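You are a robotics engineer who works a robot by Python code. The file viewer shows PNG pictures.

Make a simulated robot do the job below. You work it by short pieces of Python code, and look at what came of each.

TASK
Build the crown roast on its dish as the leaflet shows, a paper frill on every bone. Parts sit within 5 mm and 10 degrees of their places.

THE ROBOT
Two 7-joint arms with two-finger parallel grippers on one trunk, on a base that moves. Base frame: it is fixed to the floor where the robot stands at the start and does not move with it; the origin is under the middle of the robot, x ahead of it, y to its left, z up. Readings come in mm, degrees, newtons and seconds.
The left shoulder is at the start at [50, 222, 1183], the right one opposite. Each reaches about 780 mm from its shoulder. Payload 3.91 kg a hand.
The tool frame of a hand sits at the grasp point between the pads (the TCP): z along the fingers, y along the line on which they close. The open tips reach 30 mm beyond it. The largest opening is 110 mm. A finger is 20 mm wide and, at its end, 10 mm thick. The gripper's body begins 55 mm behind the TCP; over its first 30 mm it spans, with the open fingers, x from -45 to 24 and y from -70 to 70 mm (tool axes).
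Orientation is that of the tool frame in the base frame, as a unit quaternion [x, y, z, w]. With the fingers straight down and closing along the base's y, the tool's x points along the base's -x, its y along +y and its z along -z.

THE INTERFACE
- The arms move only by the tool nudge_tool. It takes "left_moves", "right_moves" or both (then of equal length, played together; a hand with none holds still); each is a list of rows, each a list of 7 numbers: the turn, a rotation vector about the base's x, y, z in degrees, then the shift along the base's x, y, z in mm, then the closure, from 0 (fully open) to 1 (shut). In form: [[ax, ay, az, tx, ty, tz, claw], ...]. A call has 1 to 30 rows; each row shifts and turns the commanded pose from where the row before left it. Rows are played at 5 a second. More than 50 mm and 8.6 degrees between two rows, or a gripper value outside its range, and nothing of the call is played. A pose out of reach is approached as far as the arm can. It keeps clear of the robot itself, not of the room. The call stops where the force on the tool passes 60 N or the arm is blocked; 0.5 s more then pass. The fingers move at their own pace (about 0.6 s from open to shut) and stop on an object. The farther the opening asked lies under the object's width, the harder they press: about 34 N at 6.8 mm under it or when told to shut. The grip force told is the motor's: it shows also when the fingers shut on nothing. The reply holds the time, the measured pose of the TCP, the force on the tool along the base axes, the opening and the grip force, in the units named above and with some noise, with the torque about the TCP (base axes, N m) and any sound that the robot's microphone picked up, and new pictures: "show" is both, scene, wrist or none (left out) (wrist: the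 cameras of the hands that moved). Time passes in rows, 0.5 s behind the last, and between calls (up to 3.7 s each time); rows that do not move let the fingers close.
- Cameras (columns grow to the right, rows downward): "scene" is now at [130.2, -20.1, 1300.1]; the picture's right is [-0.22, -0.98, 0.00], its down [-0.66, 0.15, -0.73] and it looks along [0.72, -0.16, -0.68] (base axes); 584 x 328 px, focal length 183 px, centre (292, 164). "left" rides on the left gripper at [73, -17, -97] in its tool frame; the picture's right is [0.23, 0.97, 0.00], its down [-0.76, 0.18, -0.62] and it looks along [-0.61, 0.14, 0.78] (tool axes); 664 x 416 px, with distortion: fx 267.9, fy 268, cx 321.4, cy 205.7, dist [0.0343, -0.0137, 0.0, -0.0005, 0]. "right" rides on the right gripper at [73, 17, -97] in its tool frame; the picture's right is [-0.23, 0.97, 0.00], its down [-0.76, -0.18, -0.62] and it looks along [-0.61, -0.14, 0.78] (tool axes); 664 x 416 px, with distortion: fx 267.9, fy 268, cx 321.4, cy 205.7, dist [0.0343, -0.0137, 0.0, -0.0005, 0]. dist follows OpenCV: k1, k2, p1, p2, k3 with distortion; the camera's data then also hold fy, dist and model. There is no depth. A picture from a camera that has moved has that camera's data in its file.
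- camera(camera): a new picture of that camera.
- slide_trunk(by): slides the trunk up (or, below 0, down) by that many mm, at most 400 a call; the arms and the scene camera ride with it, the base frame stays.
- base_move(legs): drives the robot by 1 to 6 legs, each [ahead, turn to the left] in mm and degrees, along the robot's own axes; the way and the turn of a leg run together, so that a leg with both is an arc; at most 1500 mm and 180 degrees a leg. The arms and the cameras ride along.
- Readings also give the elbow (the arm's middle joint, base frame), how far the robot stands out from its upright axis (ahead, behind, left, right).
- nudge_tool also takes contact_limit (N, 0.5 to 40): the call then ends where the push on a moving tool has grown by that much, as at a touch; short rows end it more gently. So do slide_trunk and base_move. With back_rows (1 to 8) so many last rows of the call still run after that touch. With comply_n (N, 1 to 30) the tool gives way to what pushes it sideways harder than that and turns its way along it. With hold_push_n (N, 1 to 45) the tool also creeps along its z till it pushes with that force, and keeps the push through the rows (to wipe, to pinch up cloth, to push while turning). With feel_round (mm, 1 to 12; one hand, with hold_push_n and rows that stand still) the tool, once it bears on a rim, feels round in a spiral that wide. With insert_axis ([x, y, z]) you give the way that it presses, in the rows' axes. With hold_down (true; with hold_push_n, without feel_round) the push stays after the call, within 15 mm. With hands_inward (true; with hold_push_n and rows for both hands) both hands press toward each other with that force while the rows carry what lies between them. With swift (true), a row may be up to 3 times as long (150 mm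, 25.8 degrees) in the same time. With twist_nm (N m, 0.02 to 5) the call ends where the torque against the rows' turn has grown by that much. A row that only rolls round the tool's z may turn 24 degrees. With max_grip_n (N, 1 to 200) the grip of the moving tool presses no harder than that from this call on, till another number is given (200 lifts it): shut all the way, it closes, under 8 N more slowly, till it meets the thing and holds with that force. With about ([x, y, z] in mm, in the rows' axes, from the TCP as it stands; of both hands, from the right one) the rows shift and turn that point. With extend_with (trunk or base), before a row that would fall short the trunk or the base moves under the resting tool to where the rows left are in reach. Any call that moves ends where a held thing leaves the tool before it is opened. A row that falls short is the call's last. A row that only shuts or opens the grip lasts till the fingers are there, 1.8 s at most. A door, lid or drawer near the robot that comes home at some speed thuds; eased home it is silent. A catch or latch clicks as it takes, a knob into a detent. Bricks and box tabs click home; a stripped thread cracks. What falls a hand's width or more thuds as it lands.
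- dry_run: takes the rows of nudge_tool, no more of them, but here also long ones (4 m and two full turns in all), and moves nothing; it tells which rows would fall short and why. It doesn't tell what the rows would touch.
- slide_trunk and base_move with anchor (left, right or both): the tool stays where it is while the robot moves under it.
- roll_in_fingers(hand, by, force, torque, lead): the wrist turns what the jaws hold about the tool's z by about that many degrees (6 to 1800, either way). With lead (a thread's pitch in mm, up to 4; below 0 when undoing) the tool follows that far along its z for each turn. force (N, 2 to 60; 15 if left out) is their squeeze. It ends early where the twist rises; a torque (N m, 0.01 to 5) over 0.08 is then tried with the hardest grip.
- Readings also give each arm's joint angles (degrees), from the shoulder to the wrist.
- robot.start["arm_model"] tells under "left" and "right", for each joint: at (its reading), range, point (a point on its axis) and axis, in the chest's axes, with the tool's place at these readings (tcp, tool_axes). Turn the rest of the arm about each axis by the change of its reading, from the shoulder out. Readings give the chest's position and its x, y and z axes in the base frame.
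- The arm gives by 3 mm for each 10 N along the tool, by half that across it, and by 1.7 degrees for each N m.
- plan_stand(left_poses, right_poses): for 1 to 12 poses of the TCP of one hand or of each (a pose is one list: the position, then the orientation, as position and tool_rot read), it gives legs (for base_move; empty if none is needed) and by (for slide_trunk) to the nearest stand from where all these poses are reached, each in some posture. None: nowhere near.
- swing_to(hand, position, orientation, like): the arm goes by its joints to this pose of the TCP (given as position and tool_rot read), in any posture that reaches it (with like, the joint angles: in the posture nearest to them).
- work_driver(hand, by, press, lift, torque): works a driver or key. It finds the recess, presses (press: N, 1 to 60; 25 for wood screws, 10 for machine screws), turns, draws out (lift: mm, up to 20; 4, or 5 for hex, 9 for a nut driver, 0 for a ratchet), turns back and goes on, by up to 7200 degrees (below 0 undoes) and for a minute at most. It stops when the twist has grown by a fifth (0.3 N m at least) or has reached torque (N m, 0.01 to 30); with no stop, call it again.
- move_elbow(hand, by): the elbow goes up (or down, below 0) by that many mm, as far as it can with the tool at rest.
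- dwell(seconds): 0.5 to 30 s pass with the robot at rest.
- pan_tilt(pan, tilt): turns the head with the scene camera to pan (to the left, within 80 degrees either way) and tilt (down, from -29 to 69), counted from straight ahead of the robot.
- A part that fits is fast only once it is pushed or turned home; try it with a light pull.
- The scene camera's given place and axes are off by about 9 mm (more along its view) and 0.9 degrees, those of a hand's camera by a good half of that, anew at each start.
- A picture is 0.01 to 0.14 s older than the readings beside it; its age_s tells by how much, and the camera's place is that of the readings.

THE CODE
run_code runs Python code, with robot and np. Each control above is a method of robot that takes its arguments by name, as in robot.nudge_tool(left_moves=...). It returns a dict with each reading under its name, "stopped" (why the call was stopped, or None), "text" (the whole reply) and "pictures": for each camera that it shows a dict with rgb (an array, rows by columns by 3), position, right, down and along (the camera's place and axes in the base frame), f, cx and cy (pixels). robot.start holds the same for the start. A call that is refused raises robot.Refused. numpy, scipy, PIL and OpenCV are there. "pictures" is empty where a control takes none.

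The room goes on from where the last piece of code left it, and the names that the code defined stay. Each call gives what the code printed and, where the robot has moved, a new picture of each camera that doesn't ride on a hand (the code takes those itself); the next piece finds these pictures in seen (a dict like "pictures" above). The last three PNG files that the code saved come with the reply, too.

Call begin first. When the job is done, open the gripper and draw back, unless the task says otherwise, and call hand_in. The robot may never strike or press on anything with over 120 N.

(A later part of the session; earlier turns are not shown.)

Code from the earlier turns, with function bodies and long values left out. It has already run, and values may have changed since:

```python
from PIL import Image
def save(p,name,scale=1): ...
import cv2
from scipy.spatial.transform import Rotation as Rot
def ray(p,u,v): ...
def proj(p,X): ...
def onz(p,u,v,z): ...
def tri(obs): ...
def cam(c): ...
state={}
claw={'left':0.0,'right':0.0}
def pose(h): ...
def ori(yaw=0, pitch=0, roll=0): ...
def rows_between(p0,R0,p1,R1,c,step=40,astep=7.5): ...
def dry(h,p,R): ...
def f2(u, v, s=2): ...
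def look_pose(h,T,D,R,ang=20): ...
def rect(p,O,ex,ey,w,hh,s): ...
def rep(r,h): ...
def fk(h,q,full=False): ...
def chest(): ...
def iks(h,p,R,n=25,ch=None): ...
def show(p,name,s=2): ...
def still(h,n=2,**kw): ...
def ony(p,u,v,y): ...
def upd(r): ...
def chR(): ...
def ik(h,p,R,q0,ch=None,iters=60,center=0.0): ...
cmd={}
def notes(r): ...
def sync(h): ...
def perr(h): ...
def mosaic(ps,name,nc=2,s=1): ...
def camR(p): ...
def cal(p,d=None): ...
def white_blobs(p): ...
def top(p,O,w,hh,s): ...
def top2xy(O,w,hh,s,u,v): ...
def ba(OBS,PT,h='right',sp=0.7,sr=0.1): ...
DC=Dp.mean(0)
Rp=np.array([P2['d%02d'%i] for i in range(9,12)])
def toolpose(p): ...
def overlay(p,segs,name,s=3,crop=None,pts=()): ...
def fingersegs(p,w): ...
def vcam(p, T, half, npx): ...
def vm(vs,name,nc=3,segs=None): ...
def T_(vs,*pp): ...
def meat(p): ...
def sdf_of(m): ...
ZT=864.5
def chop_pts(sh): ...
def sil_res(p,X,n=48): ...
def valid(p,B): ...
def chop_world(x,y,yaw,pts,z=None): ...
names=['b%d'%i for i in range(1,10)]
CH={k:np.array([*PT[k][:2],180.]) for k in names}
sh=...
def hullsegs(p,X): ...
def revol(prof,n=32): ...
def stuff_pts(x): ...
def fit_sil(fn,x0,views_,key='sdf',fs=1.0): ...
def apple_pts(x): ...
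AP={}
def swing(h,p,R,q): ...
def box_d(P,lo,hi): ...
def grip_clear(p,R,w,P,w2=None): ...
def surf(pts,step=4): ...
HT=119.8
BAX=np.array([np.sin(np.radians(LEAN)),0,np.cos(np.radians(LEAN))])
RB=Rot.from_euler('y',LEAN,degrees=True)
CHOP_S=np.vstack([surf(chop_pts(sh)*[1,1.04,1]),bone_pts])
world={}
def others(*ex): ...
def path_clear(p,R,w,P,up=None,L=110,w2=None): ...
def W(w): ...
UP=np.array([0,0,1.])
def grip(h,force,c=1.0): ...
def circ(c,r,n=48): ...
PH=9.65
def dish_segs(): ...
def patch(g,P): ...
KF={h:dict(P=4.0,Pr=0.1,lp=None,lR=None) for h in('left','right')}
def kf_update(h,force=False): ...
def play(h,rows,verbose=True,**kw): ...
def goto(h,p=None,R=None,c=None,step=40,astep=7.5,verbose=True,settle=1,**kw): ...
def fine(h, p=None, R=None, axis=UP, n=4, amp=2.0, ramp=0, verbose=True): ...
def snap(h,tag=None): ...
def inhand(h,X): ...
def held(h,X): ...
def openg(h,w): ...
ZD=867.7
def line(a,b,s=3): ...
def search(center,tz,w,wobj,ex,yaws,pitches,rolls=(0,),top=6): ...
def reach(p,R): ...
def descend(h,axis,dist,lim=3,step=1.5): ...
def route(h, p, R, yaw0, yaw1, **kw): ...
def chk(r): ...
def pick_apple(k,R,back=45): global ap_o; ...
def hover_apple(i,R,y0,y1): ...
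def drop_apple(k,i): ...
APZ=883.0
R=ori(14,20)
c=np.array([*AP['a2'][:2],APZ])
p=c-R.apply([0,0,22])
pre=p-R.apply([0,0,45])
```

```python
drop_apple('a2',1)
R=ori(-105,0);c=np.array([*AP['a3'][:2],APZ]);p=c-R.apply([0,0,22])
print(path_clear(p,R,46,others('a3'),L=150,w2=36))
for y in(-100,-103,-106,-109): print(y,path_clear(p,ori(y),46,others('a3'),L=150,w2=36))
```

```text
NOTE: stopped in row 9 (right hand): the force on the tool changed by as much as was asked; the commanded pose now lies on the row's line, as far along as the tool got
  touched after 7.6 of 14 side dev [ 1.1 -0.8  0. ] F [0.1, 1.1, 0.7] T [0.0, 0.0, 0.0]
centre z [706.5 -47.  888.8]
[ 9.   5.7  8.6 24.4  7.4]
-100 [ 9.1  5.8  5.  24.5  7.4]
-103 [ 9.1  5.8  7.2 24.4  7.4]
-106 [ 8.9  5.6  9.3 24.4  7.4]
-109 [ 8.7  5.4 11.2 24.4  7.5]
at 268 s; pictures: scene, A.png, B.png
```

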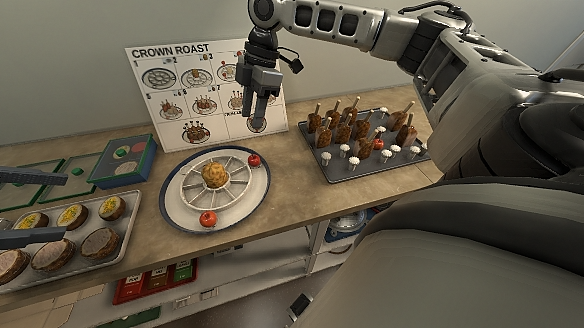

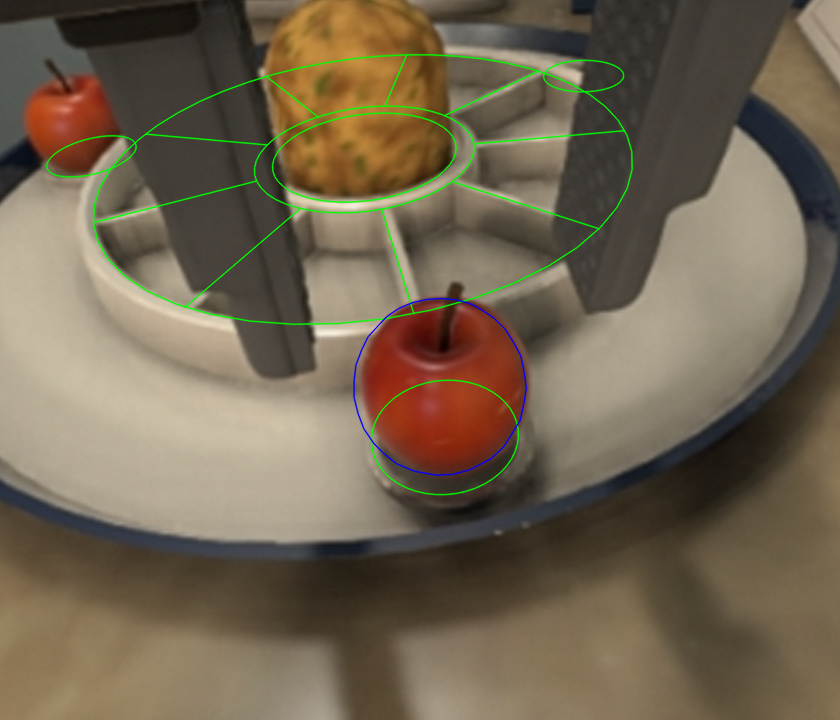

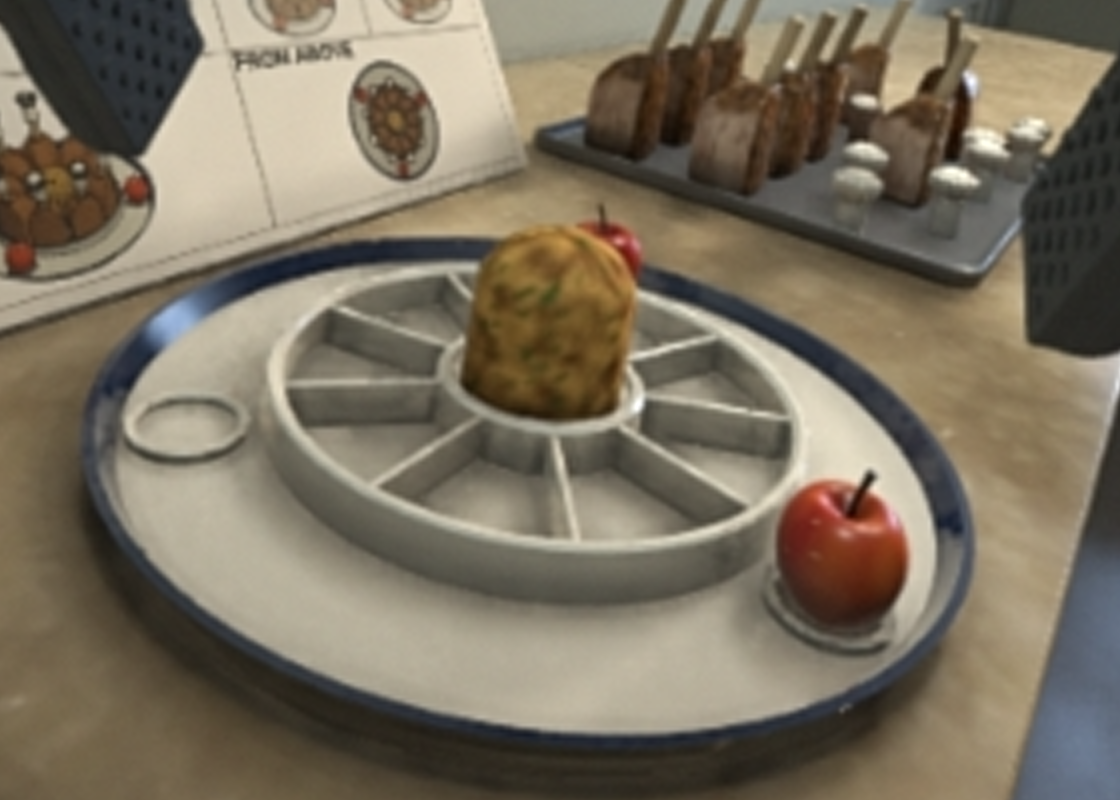

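```python
chk(route('right',[660,-250,1060],ori(-20,0),110,-20))
chk(route('right',[667,-443,1050],ori(-106,0),-20,-106))
pick_apple('a3',ori(-106,0))
chk(route('right',[680,-200,1050],ori(-30,0),-106,-30))
hover_apple(0,ori(50,0),-30,50)
```

```text
right t 272.4 pos [658.1, -249.6, 1059.5] q [0.175, 0.985, 0.0, -0.001] F [0.3, 0.0, -0.5] w 45.7 g 0.1 stop None
right t 275.3 pos [667.9, -441.7, 1049.1] q [0.799, 0.601, 0.0, 0.0] F [-0.3, -0.2, -0.2] w 45.7 g 0.0 stop None
fine: est-target [-0.06, -0.07, -0.04] sd 0.24 read-est [0.1 0.5 0. ] [-0.  0.  0.]
  no touch in 45 F [-1.0, 0.0, 0.2] T [0.02, -0.01, 0.02]
right t 285.7 pos [668.5, -442.6, 904.3] q [0.798, 0.603, 0.0, 0.0] F [0.9, -0.1, 0.6] w 35.7 g 8.4 stop None
[-0.1  0.  21.8]
right t 288.6 pos [669.8, -442.3, 1044.7] q [0.798, 0.602, 0.001, 0.0] F [-0.2, -0.4, -0.5] w 35.7 g 8.7 stop None
right t 291.4 pos [676.3, -198.3, 1049.9] q [0.258, 0.966, 0.0, 0.001] F [-0.6, 0.1, 0.3] w 35.7 g 8.1 stop None
right t 294.2 pos [742.9, 148.2, 1029.8] q [-0.422, 0.907, 0.0, 0.0] F [-0.1, 0.5, -0.6] w 35.7 g 8.3 stop None
fine: est-target [0.16, 0.1, 0.1] sd 0.24 read-est [0.7 0.6 0.5] [-0.1 -0.   0. ]
at 298 s; pictures: scene, A.png, B.png, C.png
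```

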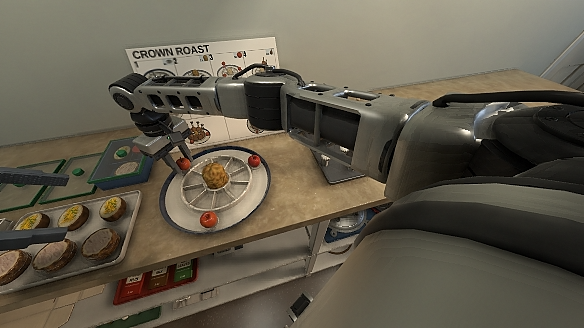

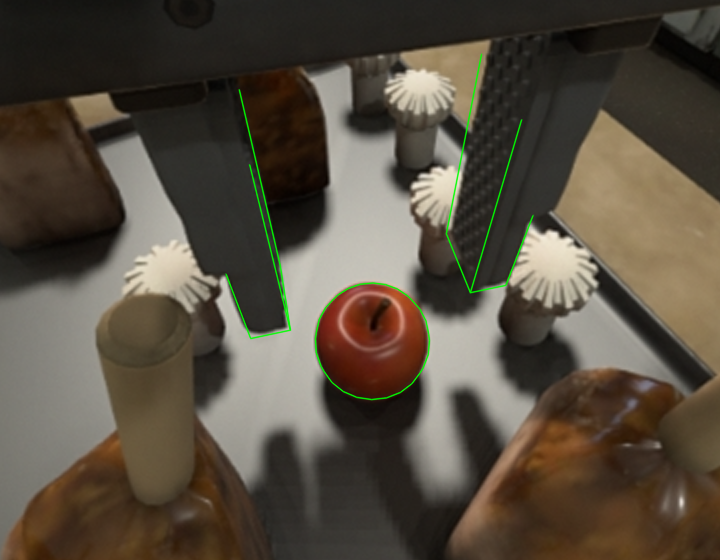

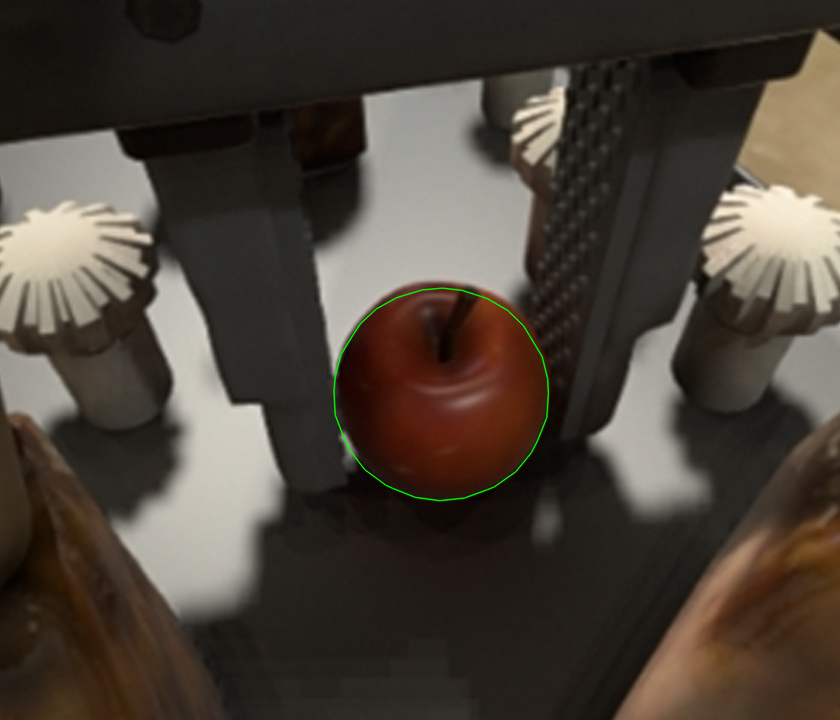

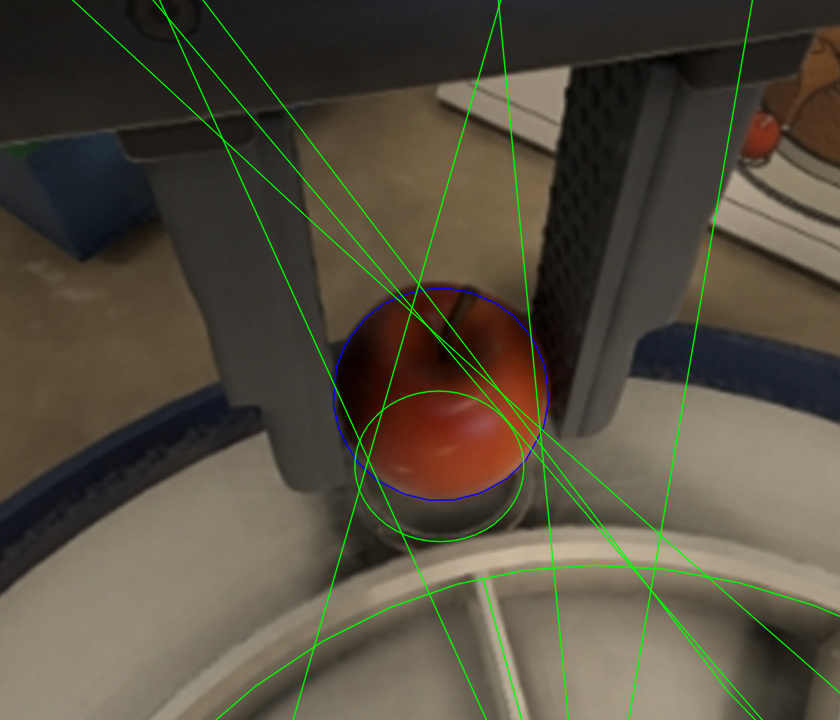

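```python
def overlay(p,segs,name,s=3,crop=None):
    im=cv2.resize(p['rgb'],None,fx=s,fy=s,interpolation=cv2.INTER_CUBIC);q=cal(p) if 'h' in p else p
    for sg in segs:
        col=(0,255,0)
        if isinstance(sg,tuple): sg,col=sg
        sg=np.array(sg,float);X=sg-q['position'];z=X@q['along'];ok=z>0.5*np.linalg.norm(X,axis=1)
        uv=np.round(((proj(q,sg)+0.5)*s-0.5).clip(-1e4,1e4)*16).astype(int)
        for i in range(len(sg)-1):
            if ok[i] and ok[i+1]: cv2.line(im,tuple(map(int,uv[i])),tuple(map(int,uv[i+1])),col,1,cv2.LINE_AA,4)
    im=im[::-1,::-1]
    if crop: im=im[int(crop[1]*s):int(crop[3]*s),int(crop[0]*s):int(crop[2]*s)]
    im=np.ascontiguousarray(im)
    if name: Image.fromarray(im).save(name)
    return im
drop_apple('a3',0)
chk(goto('right',[680,-60,1070],ori(30,0)))
r=upd(robot.slide_trunk(by=35));notes(r);print(r['chest position'],r['right_position'],r['left_position'])
for h in('left','right'):
    cmd[h]=(pose(h)[0],cmd[h][1]);KF[h]['P']=2;KF[h]['lp']=None
POCK=[PH-100+40*i for i in range(9)];print(POCK)
RTIP=90.0
def grasp_R(out,psi): return Rot.from_euler('z',out,degrees=True)*RB*Rot.from_euler('z',psi,degrees=True)*ori(180,0)
def bax(out): return Rot.from_euler('z',out,degrees=True).apply(BAX)
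def pocket_tip(i): a=np.radians(POCK[i]);return np.array([DC[0]+RTIP*np.cos(a),DC[1]+RTIP*np.sin(a),ZD+HT])
for i in range(9):
    s_=''
    for psi in(0,-45,45,-90,90):
        R=grasp_R(POCK[i],psi);p=pocket_tip(i)-6*bax(POCK[i]);a=reach(p,R);b=reach(p+[0,0,135],R)
        s_+=' | %d: '%psi+('%.0f/%.0f j7 %.0f j4 %.0f'%(a[1],b[1],a[0][6],b[0][3]) if a and b else 'no')
    print(i,s_)
for k in names:
    s_=''
    for psi in(0,-45,45,-90,90):
        R=grasp_R(CH[k][2],psi);p=np.r_[CH[k][:2],ZT+HT]-6*bax(CH[k][2]);a=reach(p,R);b=reach(p+[0,0,135],R)
        s_+=' | %d: '%psi+('%.0f/%.0f j7 %.0f'%(a[1],b[1],a[0][6]) if a and b else 'no')
    print(k,s_)
```

```text
NOTE: stopped in row 11 (right hand): the force on the tool changed by as much as was asked; the commanded pose now lies on the row's line, as far along as the tool got
  touched after 10.3 of 14 side dev [-1.9 -0.   0. ] F [-0.3, -0.1, -0.3] T [0.05, 0.03, 0.01]
centre z [742.2 151.1 886. ]
right t 306.2 pos [677.9, -59.3, 1068.5] q [-0.257, 0.966, 0.002, -0.001] F [0.4, 0.4, 0.2] w 45.6 g 0.2 stop None
[191.9, -44.4, 1220.3] [677.9, -59.5, 1103.4] [553.6, 271.9, 1083.3]
[-90.35, -50.349999999999994, -10.349999999999994, 29.650000000000006, 69.65, 109.65, 149.65, 189.65, 229.65]
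0  | 0: 34/28 j7 -10 j4 109 | -45: 34/28 j7 35 j4 109 | 45: 34/28 j7 -55 j4 109 | -90: 34/28 j7 80 j4 109 | 90: 34/28 j7 -100 j4 109
1  | 0: 32/22 j7 -64 j4 83 | -45: 32/22 j7 -19 j4 83 | 45: 32/21 j7 -109 j4 83 | -90: 32/22 j7 26 j4 83 | 90: 18/20 j7 -154 j4 83
2  | 0: 23/13 j7 -112 j4 54 | -45: 23/13 j7 -67 j4 54 | 45: 15/11 j7 -157 j4 54 | -90: 23/13 j7 -22 j4 54 | 90: 15/14 j7 157 j4 54
3  | 0: 17/5 j7 -155 j4 28 | -45: 17/5 j7 -110 j4 28 | 45: 12/6 j7 160 j4 28 | -90: 17/5 j7 -65 j4 28 | 90: 17/5 j7 115 j4 28
4  | 0: no | -45: 17/7 j7 -137 j4 38 | 45: 17/7 j7 133 j4 38 | -90: 17/7 j7 -92 j4 38 | 90: 17/7 j7 88 j4 38
5  | 0: 11/16 j7 161 j4 67 | -45: 18/13 j7 -154 j4 67 | 45: 22/15 j7 116 j4 67 | -90: 22/14 j7 -109 j4 67 | 90: 22/15 j7 71 j4 67
6  | 0: 25/24 j7 139 j4 96 | -45: no | 45: 27/22 j7 95 j4 96 | -90: 28/21 j7 -130 j4 96 | 90: 27/22 j7 50 j4 96
7  | 0: 26/27 j7 105 j4 117 | -45: 23/26 j7 148 j4 117 | 45: 26/26 j7 61 j4 117 | -90: 10/3 j7 -162 j4 117 | 90: 26/26 j7 16 j4 117
8  | 0: 20/22 j7 51 j4 122 | -45: 20/22 j7 96 j4 122 | 45: 20/22 j7 5 j4 122 | -90: 20/22 j7 140 j4 122 | 90: 20/22 j7 -40 j4 122
b1  | 0: 43/23 j7 35 | -45: 43/23 j7 80 | 45: 43/23 j7 -10 | -90: 43/23 j7 125 | 90: 43/23 j7 -55
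b2  | 0: 47/23 j7 25 | -45: 47/23 j7 70 | 45: 47/23 j7 -20 | -90: 47/23 j7 115 | 90: 47/23 j7 -65
b3  | 0: 50/24 j7 11 | -45: 50/24 j7 56 | 45: 50/24 j7 -34 | -90: 50/24 j7 101 | 90: 50/24 j7 -79
b4  | 0: 29/21 j7 47 | -45: 29/21 j7 92 | 45: 29/21 j7 2 | -90: 29/21 j7 137 | 90: 29/21 j7 -43
b5  | 0: 33/24 j7 46 | -45: 33/24 j7 91 | 45: 33/24 j7 1 | -90: 33/24 j7 136 | 90: 33/24 j7 -44
b6  | 0: 41/29 j7 25 | -45: 41/29 j7 70 | 45: 41/29 j7 -20 | -90: 41/29 j7 115 | 90: 41/29 j7 -65
b7  | 0: 17/18 j7 40 | -45: 17/18 j7 85 | 45: 17/18 j7 -5 | -90: 17/18 j7 130 | 90: 17/18 j7 -50
b8  | 0: 41/29 j7 -17 | -45: 41/29 j7 28 | 45: 41/29 j7 -62 | -90: 41/29 j7 73 | 90: 41/29 j7 -107
b9  | 0: 37/19 j7 122 | -45: 5/10 j7 167 | 45: 37/19 j7 77 | -90: 24/19 j7 -148 | 90: 37/19 j7 32
at 307 s; pictures: scene, A.png, B.png
```

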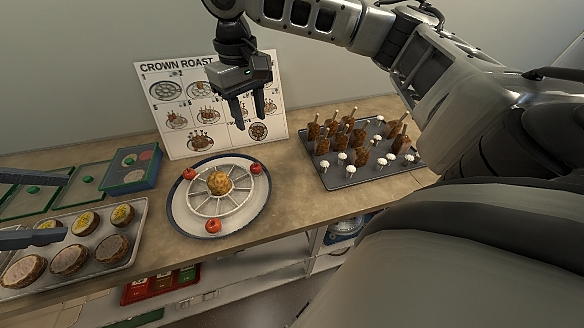

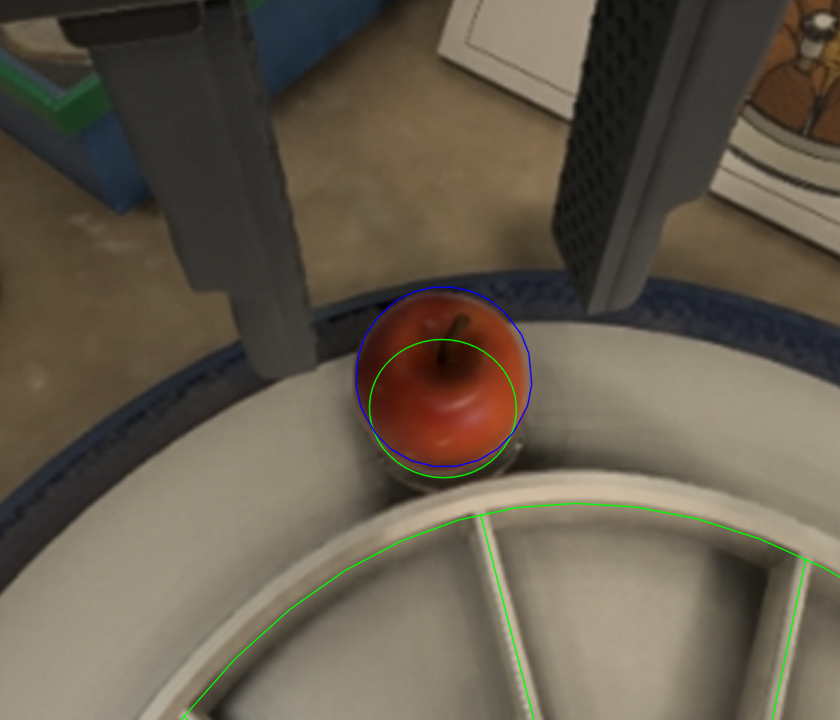

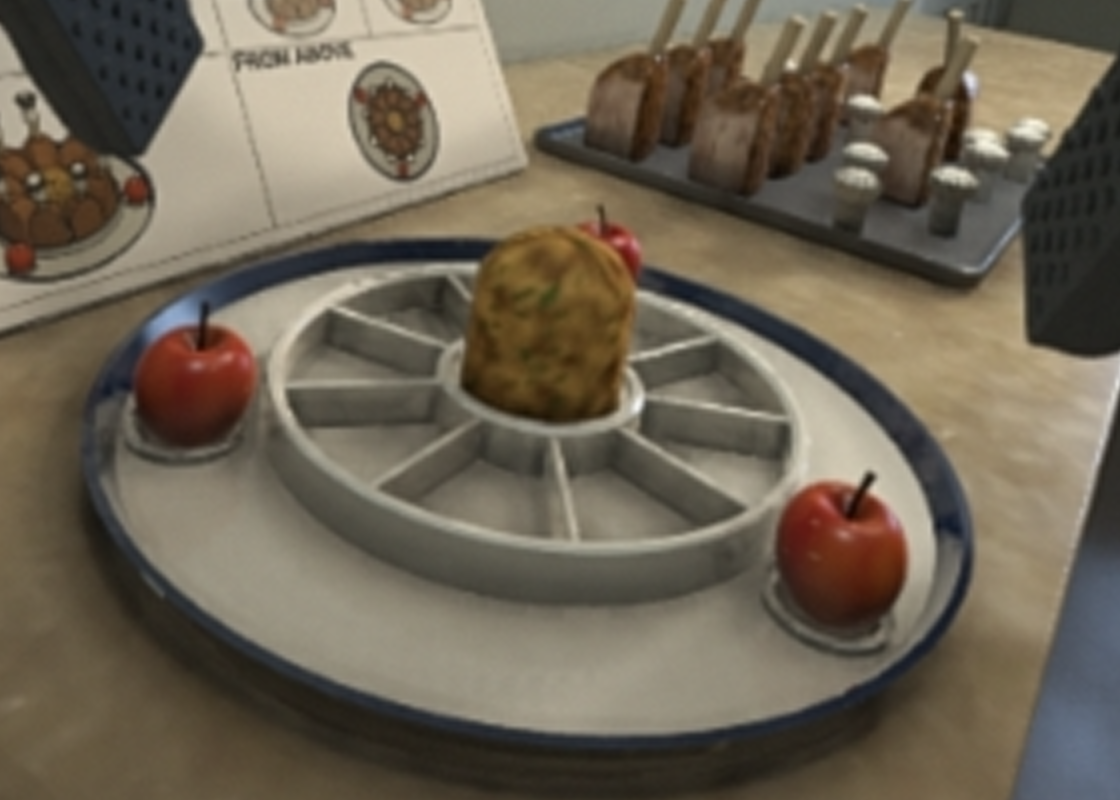

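```python
def yaw_of(out,psi): return (out-180+psi+130)%360-130   # hand heading in -130..230
hy=30.
def chop_segs(g,X,col=(0,255,0)): return [(hullsegs(cal(g),X),col)]
def bone_segs(tip,ax,L=46,col=(0,255,255)):
    a=np.cross(ax,[0.3,0.1,1]);a/=np.linalg.norm(a);b=np.cross(ax,a);t=np.linspace(0,2*np.pi,25)
    c=5.5*(np.cos(t)[:,None]*a+np.sin(t)[:,None]*b)
    return [(tip+c,col),(tip-ax*L+c,col)]
CPTS=chop_pts(sh)
def pick_chop(k,psi,force=25):
    global hy,ch_R,ch_o,gA,gB
    out=CH[k][2];R=grasp_R(out,psi);ax=bax(out);tip=np.r_[CH[k][:2],ZT+HT];p=tip-6*ax;pre=p+45*ax
    print('clear',path_clear(p,R,30,others(k),L=48).min())
    claw['right']=W(32);y=yaw_of(out,psi)
    if cmd['right'][0][2]<1050: chk(goto('right',cmd['right'][0]*[1,1,0]+[0,0,1060],verbose=False))
    chk(route('right',pre+[0,0,35],R,hy,y,verbose=False));hy=y
    fine('right',pre,R,axis=ax,n=3,ramp=1.5,amp=3)
    g=snap('right');i1=overlay(g,chop_segs(g,chop_world(*CH[k],CPTS))+bone_segs(tip,ax),None,3,(230,130,470,370))
    r=descend('right',-ax,45,lim=2.5,step=4)
    if r['stopped']: raise RuntimeError('touch')
    goto('right',p,R,verbose=False)
    g0=snap('right')
    grip('right',force)
    ch_o=inhand('right',np.r_[CH[k][:2],ZT]);ch_R=cmd['right'][1].inv()*Rot.from_euler('z',out,degrees=True)
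    t_=inhand('right',tip-20*ax);ch_o[1]-=t_[1]
    gA=snap('right');i2=overlay(gA,chop_segs(gA,held_chop()),None,3,(230,130,470,370))
    chk(goto('right',cmd['right'][0]+[0,0,20],step=6,verbose=False));r=still('right',3)
    gB=snap('right');i3=overlay(gB,chop_segs(gB,held_chop()),None,3,(230,130,470,370));print('lifted F',r['right_force'],'w',r['right_gripper_width'])
    mosaic([i1,i2,i3],'A.png',3);world.pop(k,None)
def held_chop(pts=None): return held('right',ch_R.apply(CPTS if pts is None else pts)+ch_o)
pick_chop('b4',0)
```

```text
clear 30.08993406484536
fine: est-target [0.0, 0.0, 0.0] sd 0.26 read-est [ 0.  -0.6  0.3] [-0.3 -0.   0. ]
  no touch in 45 F [-0.5, 1.5, -1.4] T [-0.01, -0.01, 0.03]
right t 319.4 pos [716.5, -280.1, 979.6] q [-0.05, 0.991, 0.006, 0.122] F [-0.8, -0.6, -0.1] w 10.1 g 20.2 stop None
lifted F [0.3, -0.3, -1.3] w 10.1
at 321 s; pictures: scene
```

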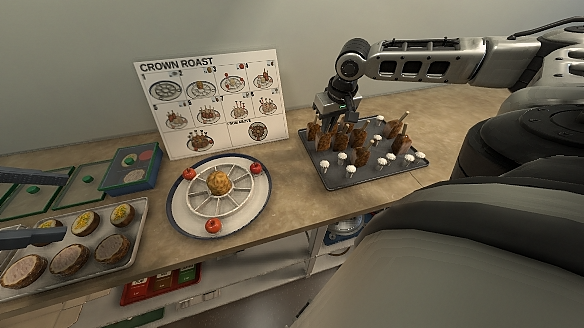

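View /workdir/runs/start0/A.png

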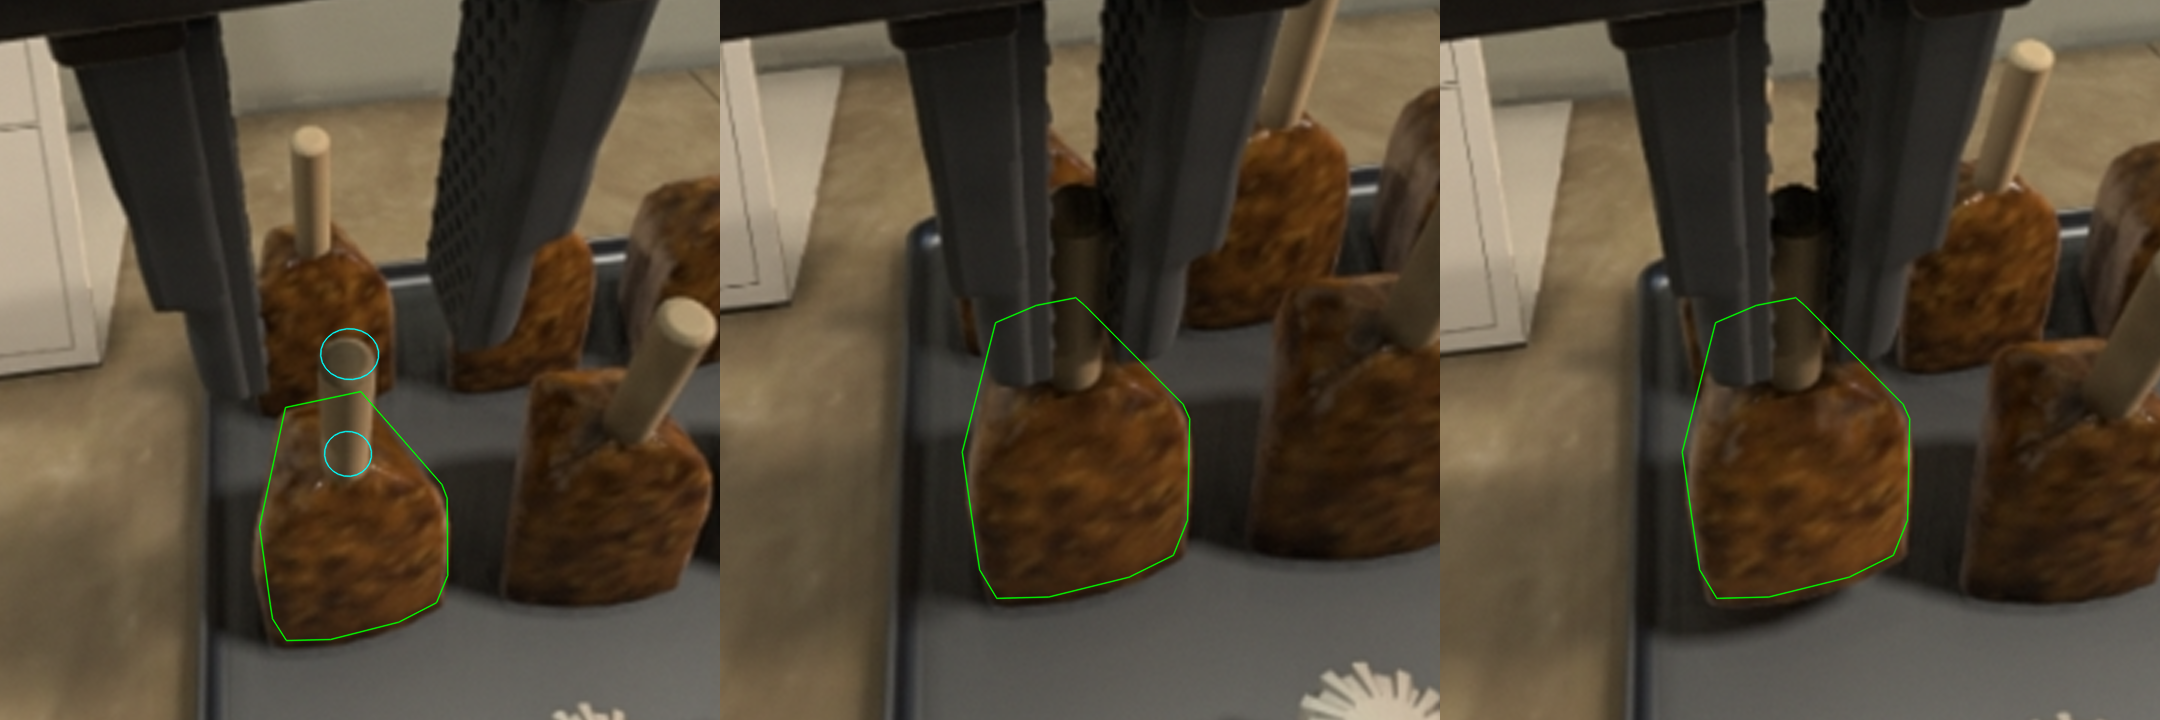

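```python
def chop_target(i,dz=0):
    Rc=Rot.from_euler('z',POCK[i],degrees=True);R=Rc*ch_R.inv();o=pocket_tip(i)*[1,1,0]+[0,0,ZD+dz]
    return o-R.apply(ch_o),R
def hover_chop(i,psi,ytarget=None,left=True):
    global hy
    chk(goto('right',cmd['right'][0]*[1,1,0]+[0,0,1115],step=20,verbose=False))
    p,R=chop_target(i,22);y=yaw_of(POCK[i],psi) if ytarget is None else ytarget
    chk(route('right',[*p[:2],1115],R,hy,y,step=30,astep=6,verbose=False));hy=y
    print(state['right_joint angles'])
    fine('right',p+[0,0,80],R,n=1,verbose=False)
    chk(goto('right',p+[0,0,12],R,step=12,verbose=False,contact_limit=3))
    fine('right',p,R,n=3,amp=3)
    look_chop(left)
def look_chop(left=True):
    g=snap('right');overlay(g,chop_segs(g,held_chop(),(255,0,0))+dish_segs(),'B.png',3,(180,150,520,416))
    if left: gl=snap('left');overlay(gl,[],'C.png',4,(200,160,480,416))
hover_chop(0,0)
```

```text
[82.9, 51.9, -66.0, 108.7, 93.7, -95.0, -7.2]
fine: est-target [0.07, 0.02, -0.04] sd 0.23 read-est [ 0.3 -0.5 -0.2] [-0.1  0.1  0. ]
at 333 s; pictures: scene, B.png, C.png
```

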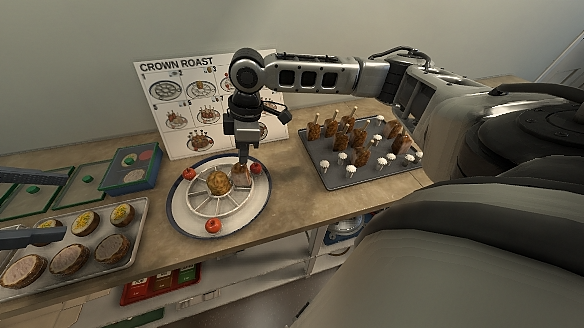

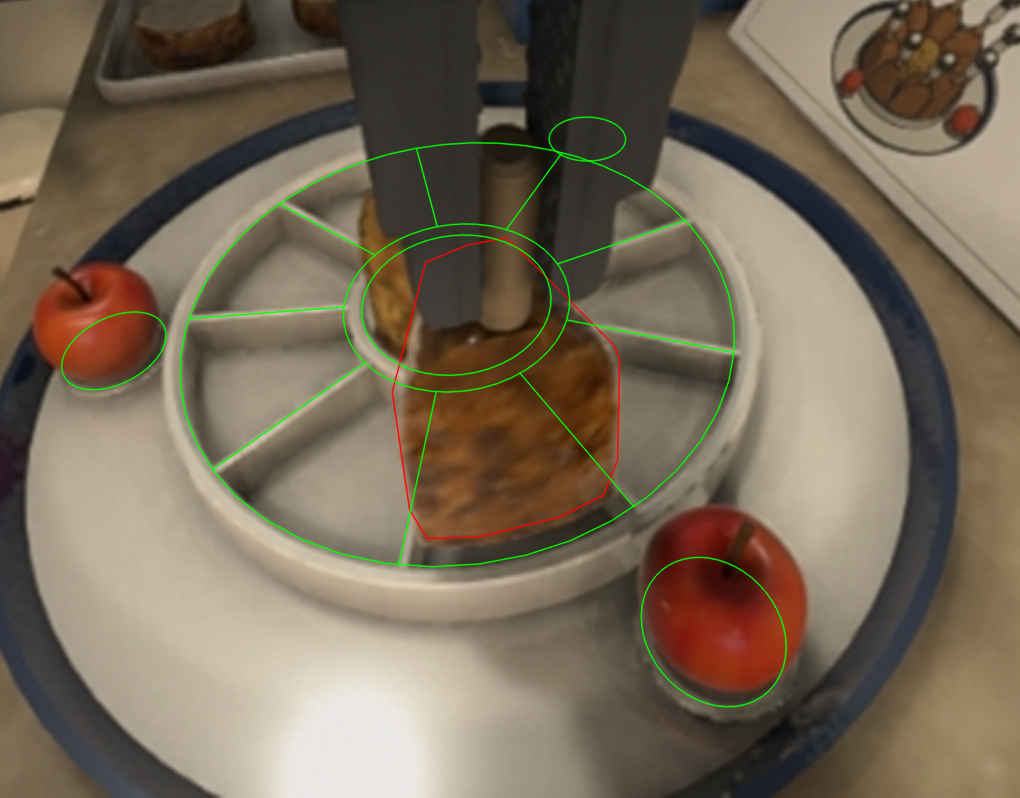

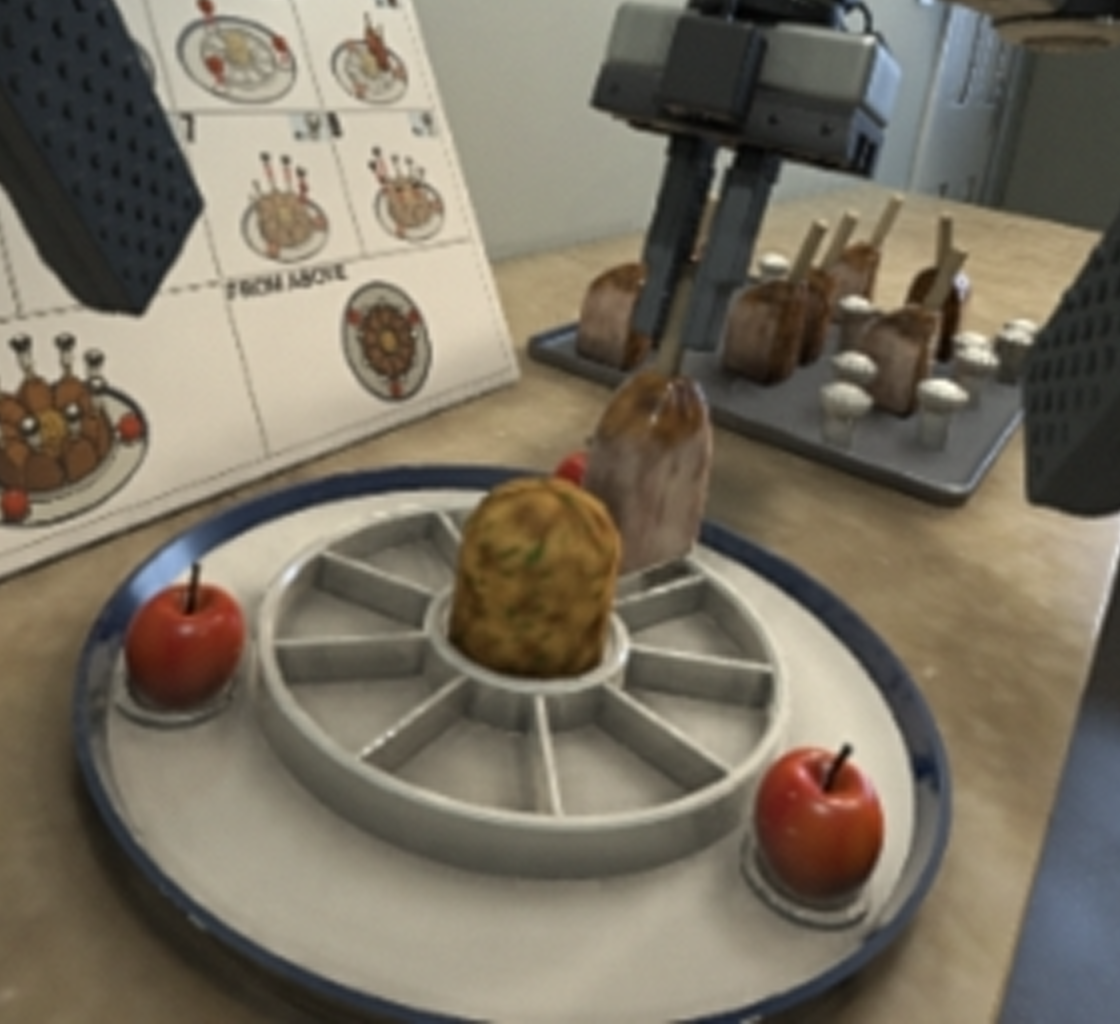

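```python
def lower_chop(left=True):
    r=descend('right',-UP,27,lim=2.5,step=1.5);z=held('right',ch_o)[2];print('sole z',round(z,1))
    look_chop(left);return r['stopped'] and abs(z-ZD)<2.5
print(lower_chop())
```

```text
NOTE: stopped in row 17 (right hand): the force on the tool changed by as much as was asked; the commanded pose now lies on the row's line, as far along as the tool got
  touched after 20.1 of 27 side dev [-0.2 -0.3  0. ] F [0.2, 0.5, 0.0] T [0.04, 0.04, -0.03]
sole z 869.6
True
at 337 s; pictures: scene, B.png, C.png
```

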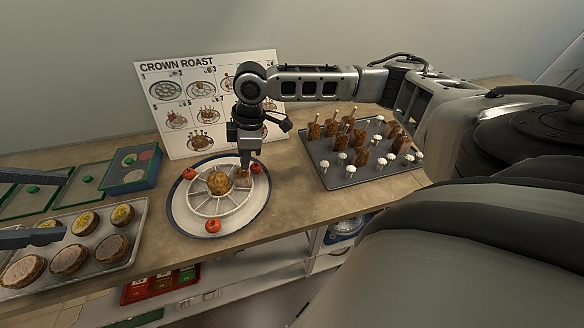

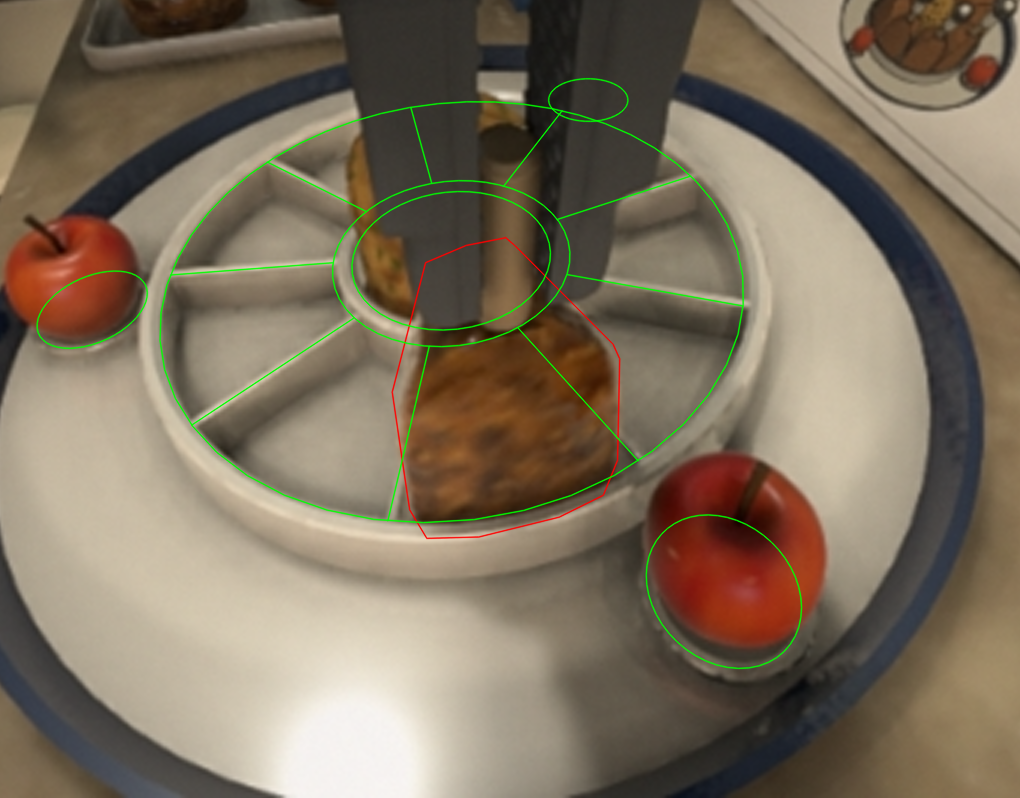

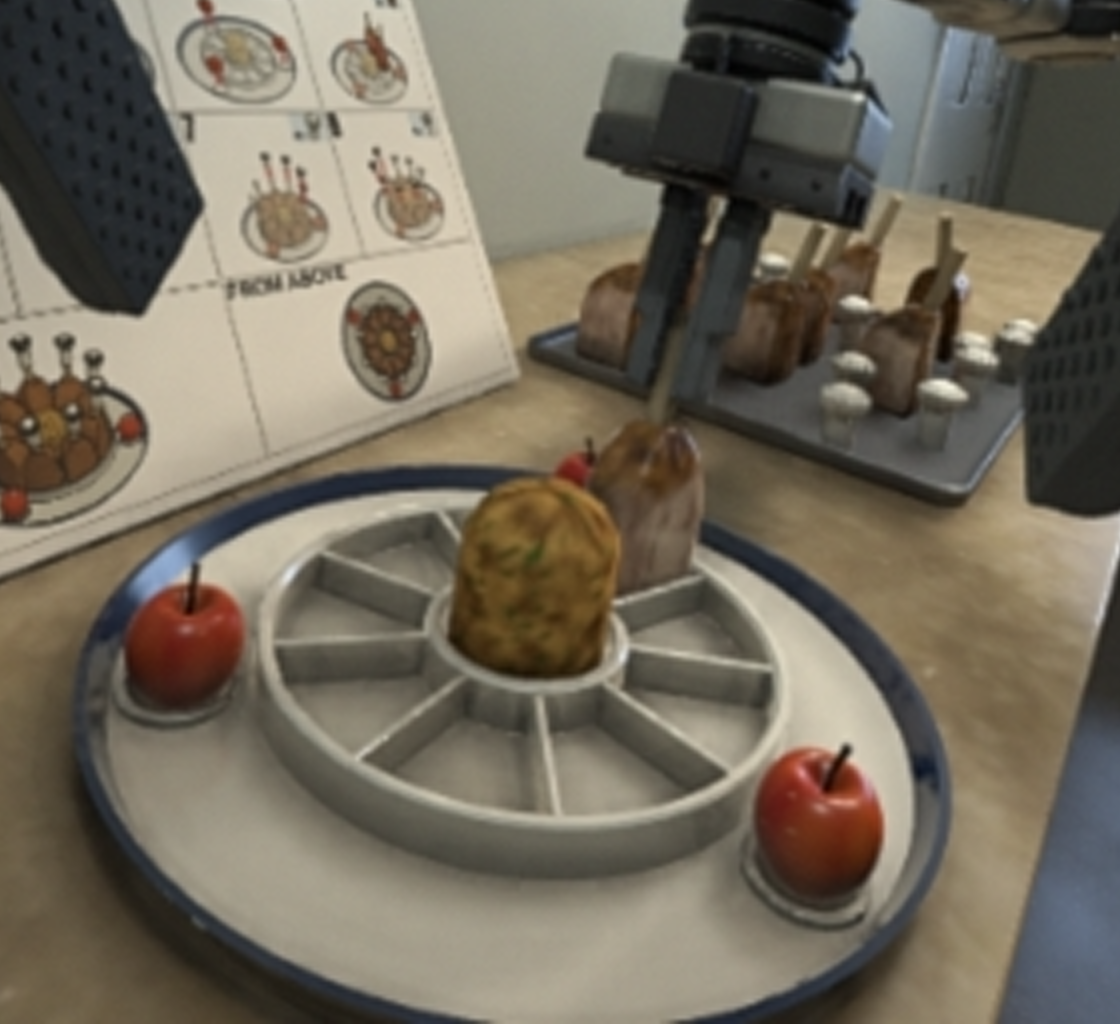

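```python
placed={}
def release_chop(k,i):
    ax=bax(POCK[i]);tip=held_chop(np.array([[0,0,HT]]))[0];placed[i]=tip
    world[k]=held_chop(CHOP_S)
    openg('right',30)
    chk(goto('right',cmd['right'][0]+ax*48,step=10,verbose=False))
    g=snap('right','after%d'%i);im=overlay(g,bone_segs(tip,ax)+dish_segs(),'A.png',3,(180,150,520,416))
    chk(goto('right',cmd['right'][0]*[1,1,0]+[0,0,1070],step=25,verbose=False))
release_chop('b4',0)
R=ori(90,-22);p=look_pose('right',[667,10,900],270,R,22)
chk(goto('right',p,R,c=0,verbose=False));fine('right',n=2,ramp=1.5);hy=90
g=snap('right');Image.fromarray(top(cal(g),[667,10,884],200,200,5)).save('B.png')
```

```text
fine: est-target [0.0, 0.0, 0.0] sd 0.26 read-est [ 0.6  0.5 -0.5] [-0.1  0.1  0.2]
at 345 s; pictures: scene, A.png, B.png
```

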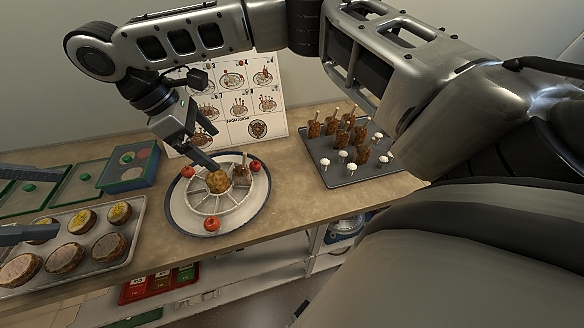

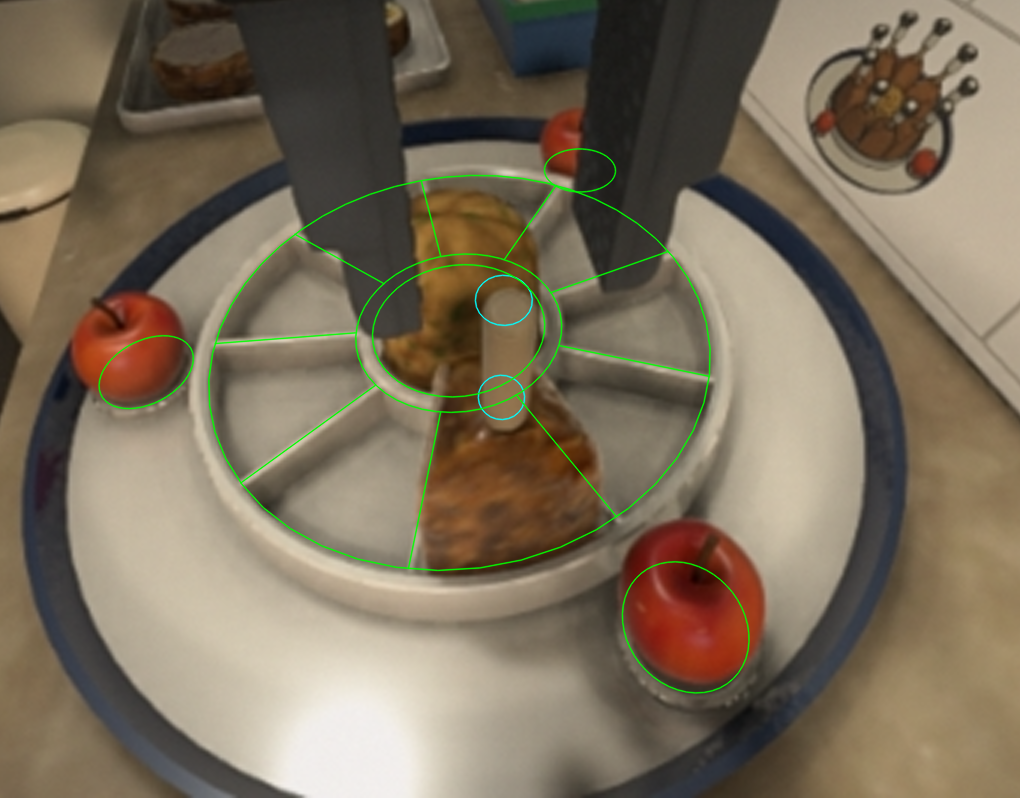

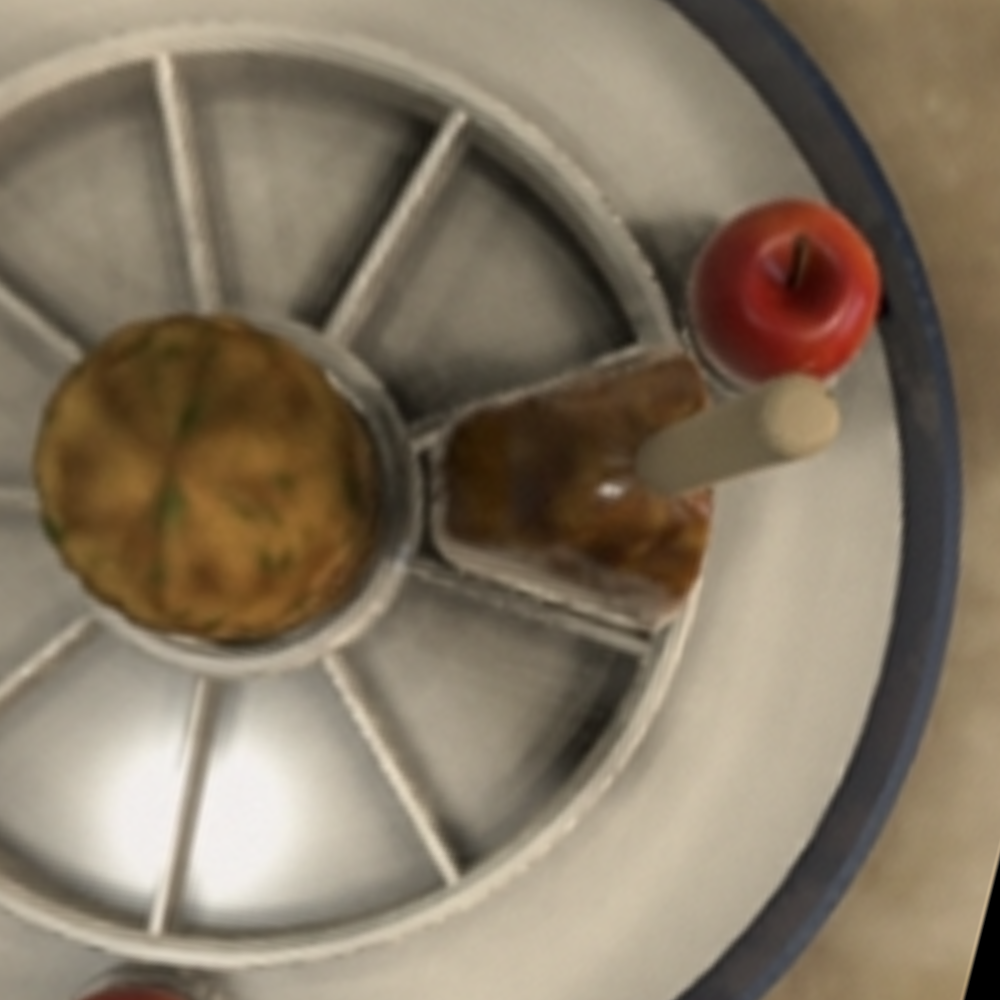

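```python
RTIP=89.6
_mosaic=mosaic
def mosaic(ps,name,nc=2,s=1):
    w=(ps[0]['rgb'] if isinstance(ps[0],dict) else ps[0]).shape[1]*nc*s
    _mosaic(ps,name,nc,s if w<=1900 else s*1700/w)
chk(route('right',[700,-120,1080],ori(50,0),90,50,verbose=False));hy=50
pick_chop('b1',0);hover_chop(1,0);print(lower_chop())
```

```text
clear 32.67655960905677
fine: est-target [-0.05, -0.02, 0.02] sd 0.25 read-est [-0.9 -0.5 -0.1] [-0.2  0.4 -0. ]
  no touch in 45 F [-0.4, -0.4, 0.9] T [0.0, 0.01, 0.0]
right t 358.6 pos [798.4, -281.0, 979.8] q [-0.063, 0.99, 0.009, 0.123] F [-0.2, -0.4, -0.7] w 10.0 g 19.5 stop None
lifted F [0.8, 0.2, -1.1] w 10.0
[95.3, 43.3, -84.2, 84.3, 105.5, -93.2, -61.0]
fine: est-target [0.0, 0.0, 0.0] sd 0.23 read-est [-0.7  0.6  0.9] [-0.2 -0.2  0.1]
  NOTE: stopped in row 17 (right hand): the force on the tool changed by as much as was asked; the commanded pose now lies on the row's line, as far along as the tool got
  touched after 19.6 of 27 side dev [-1.3  0.2  0. ] F [1.1, 0.1, -0.1] T [-0.03, 0.02, 0.0]
sole z 870.1
True
at 381 s; pictures: scene, A.png, B.png, C.png
```

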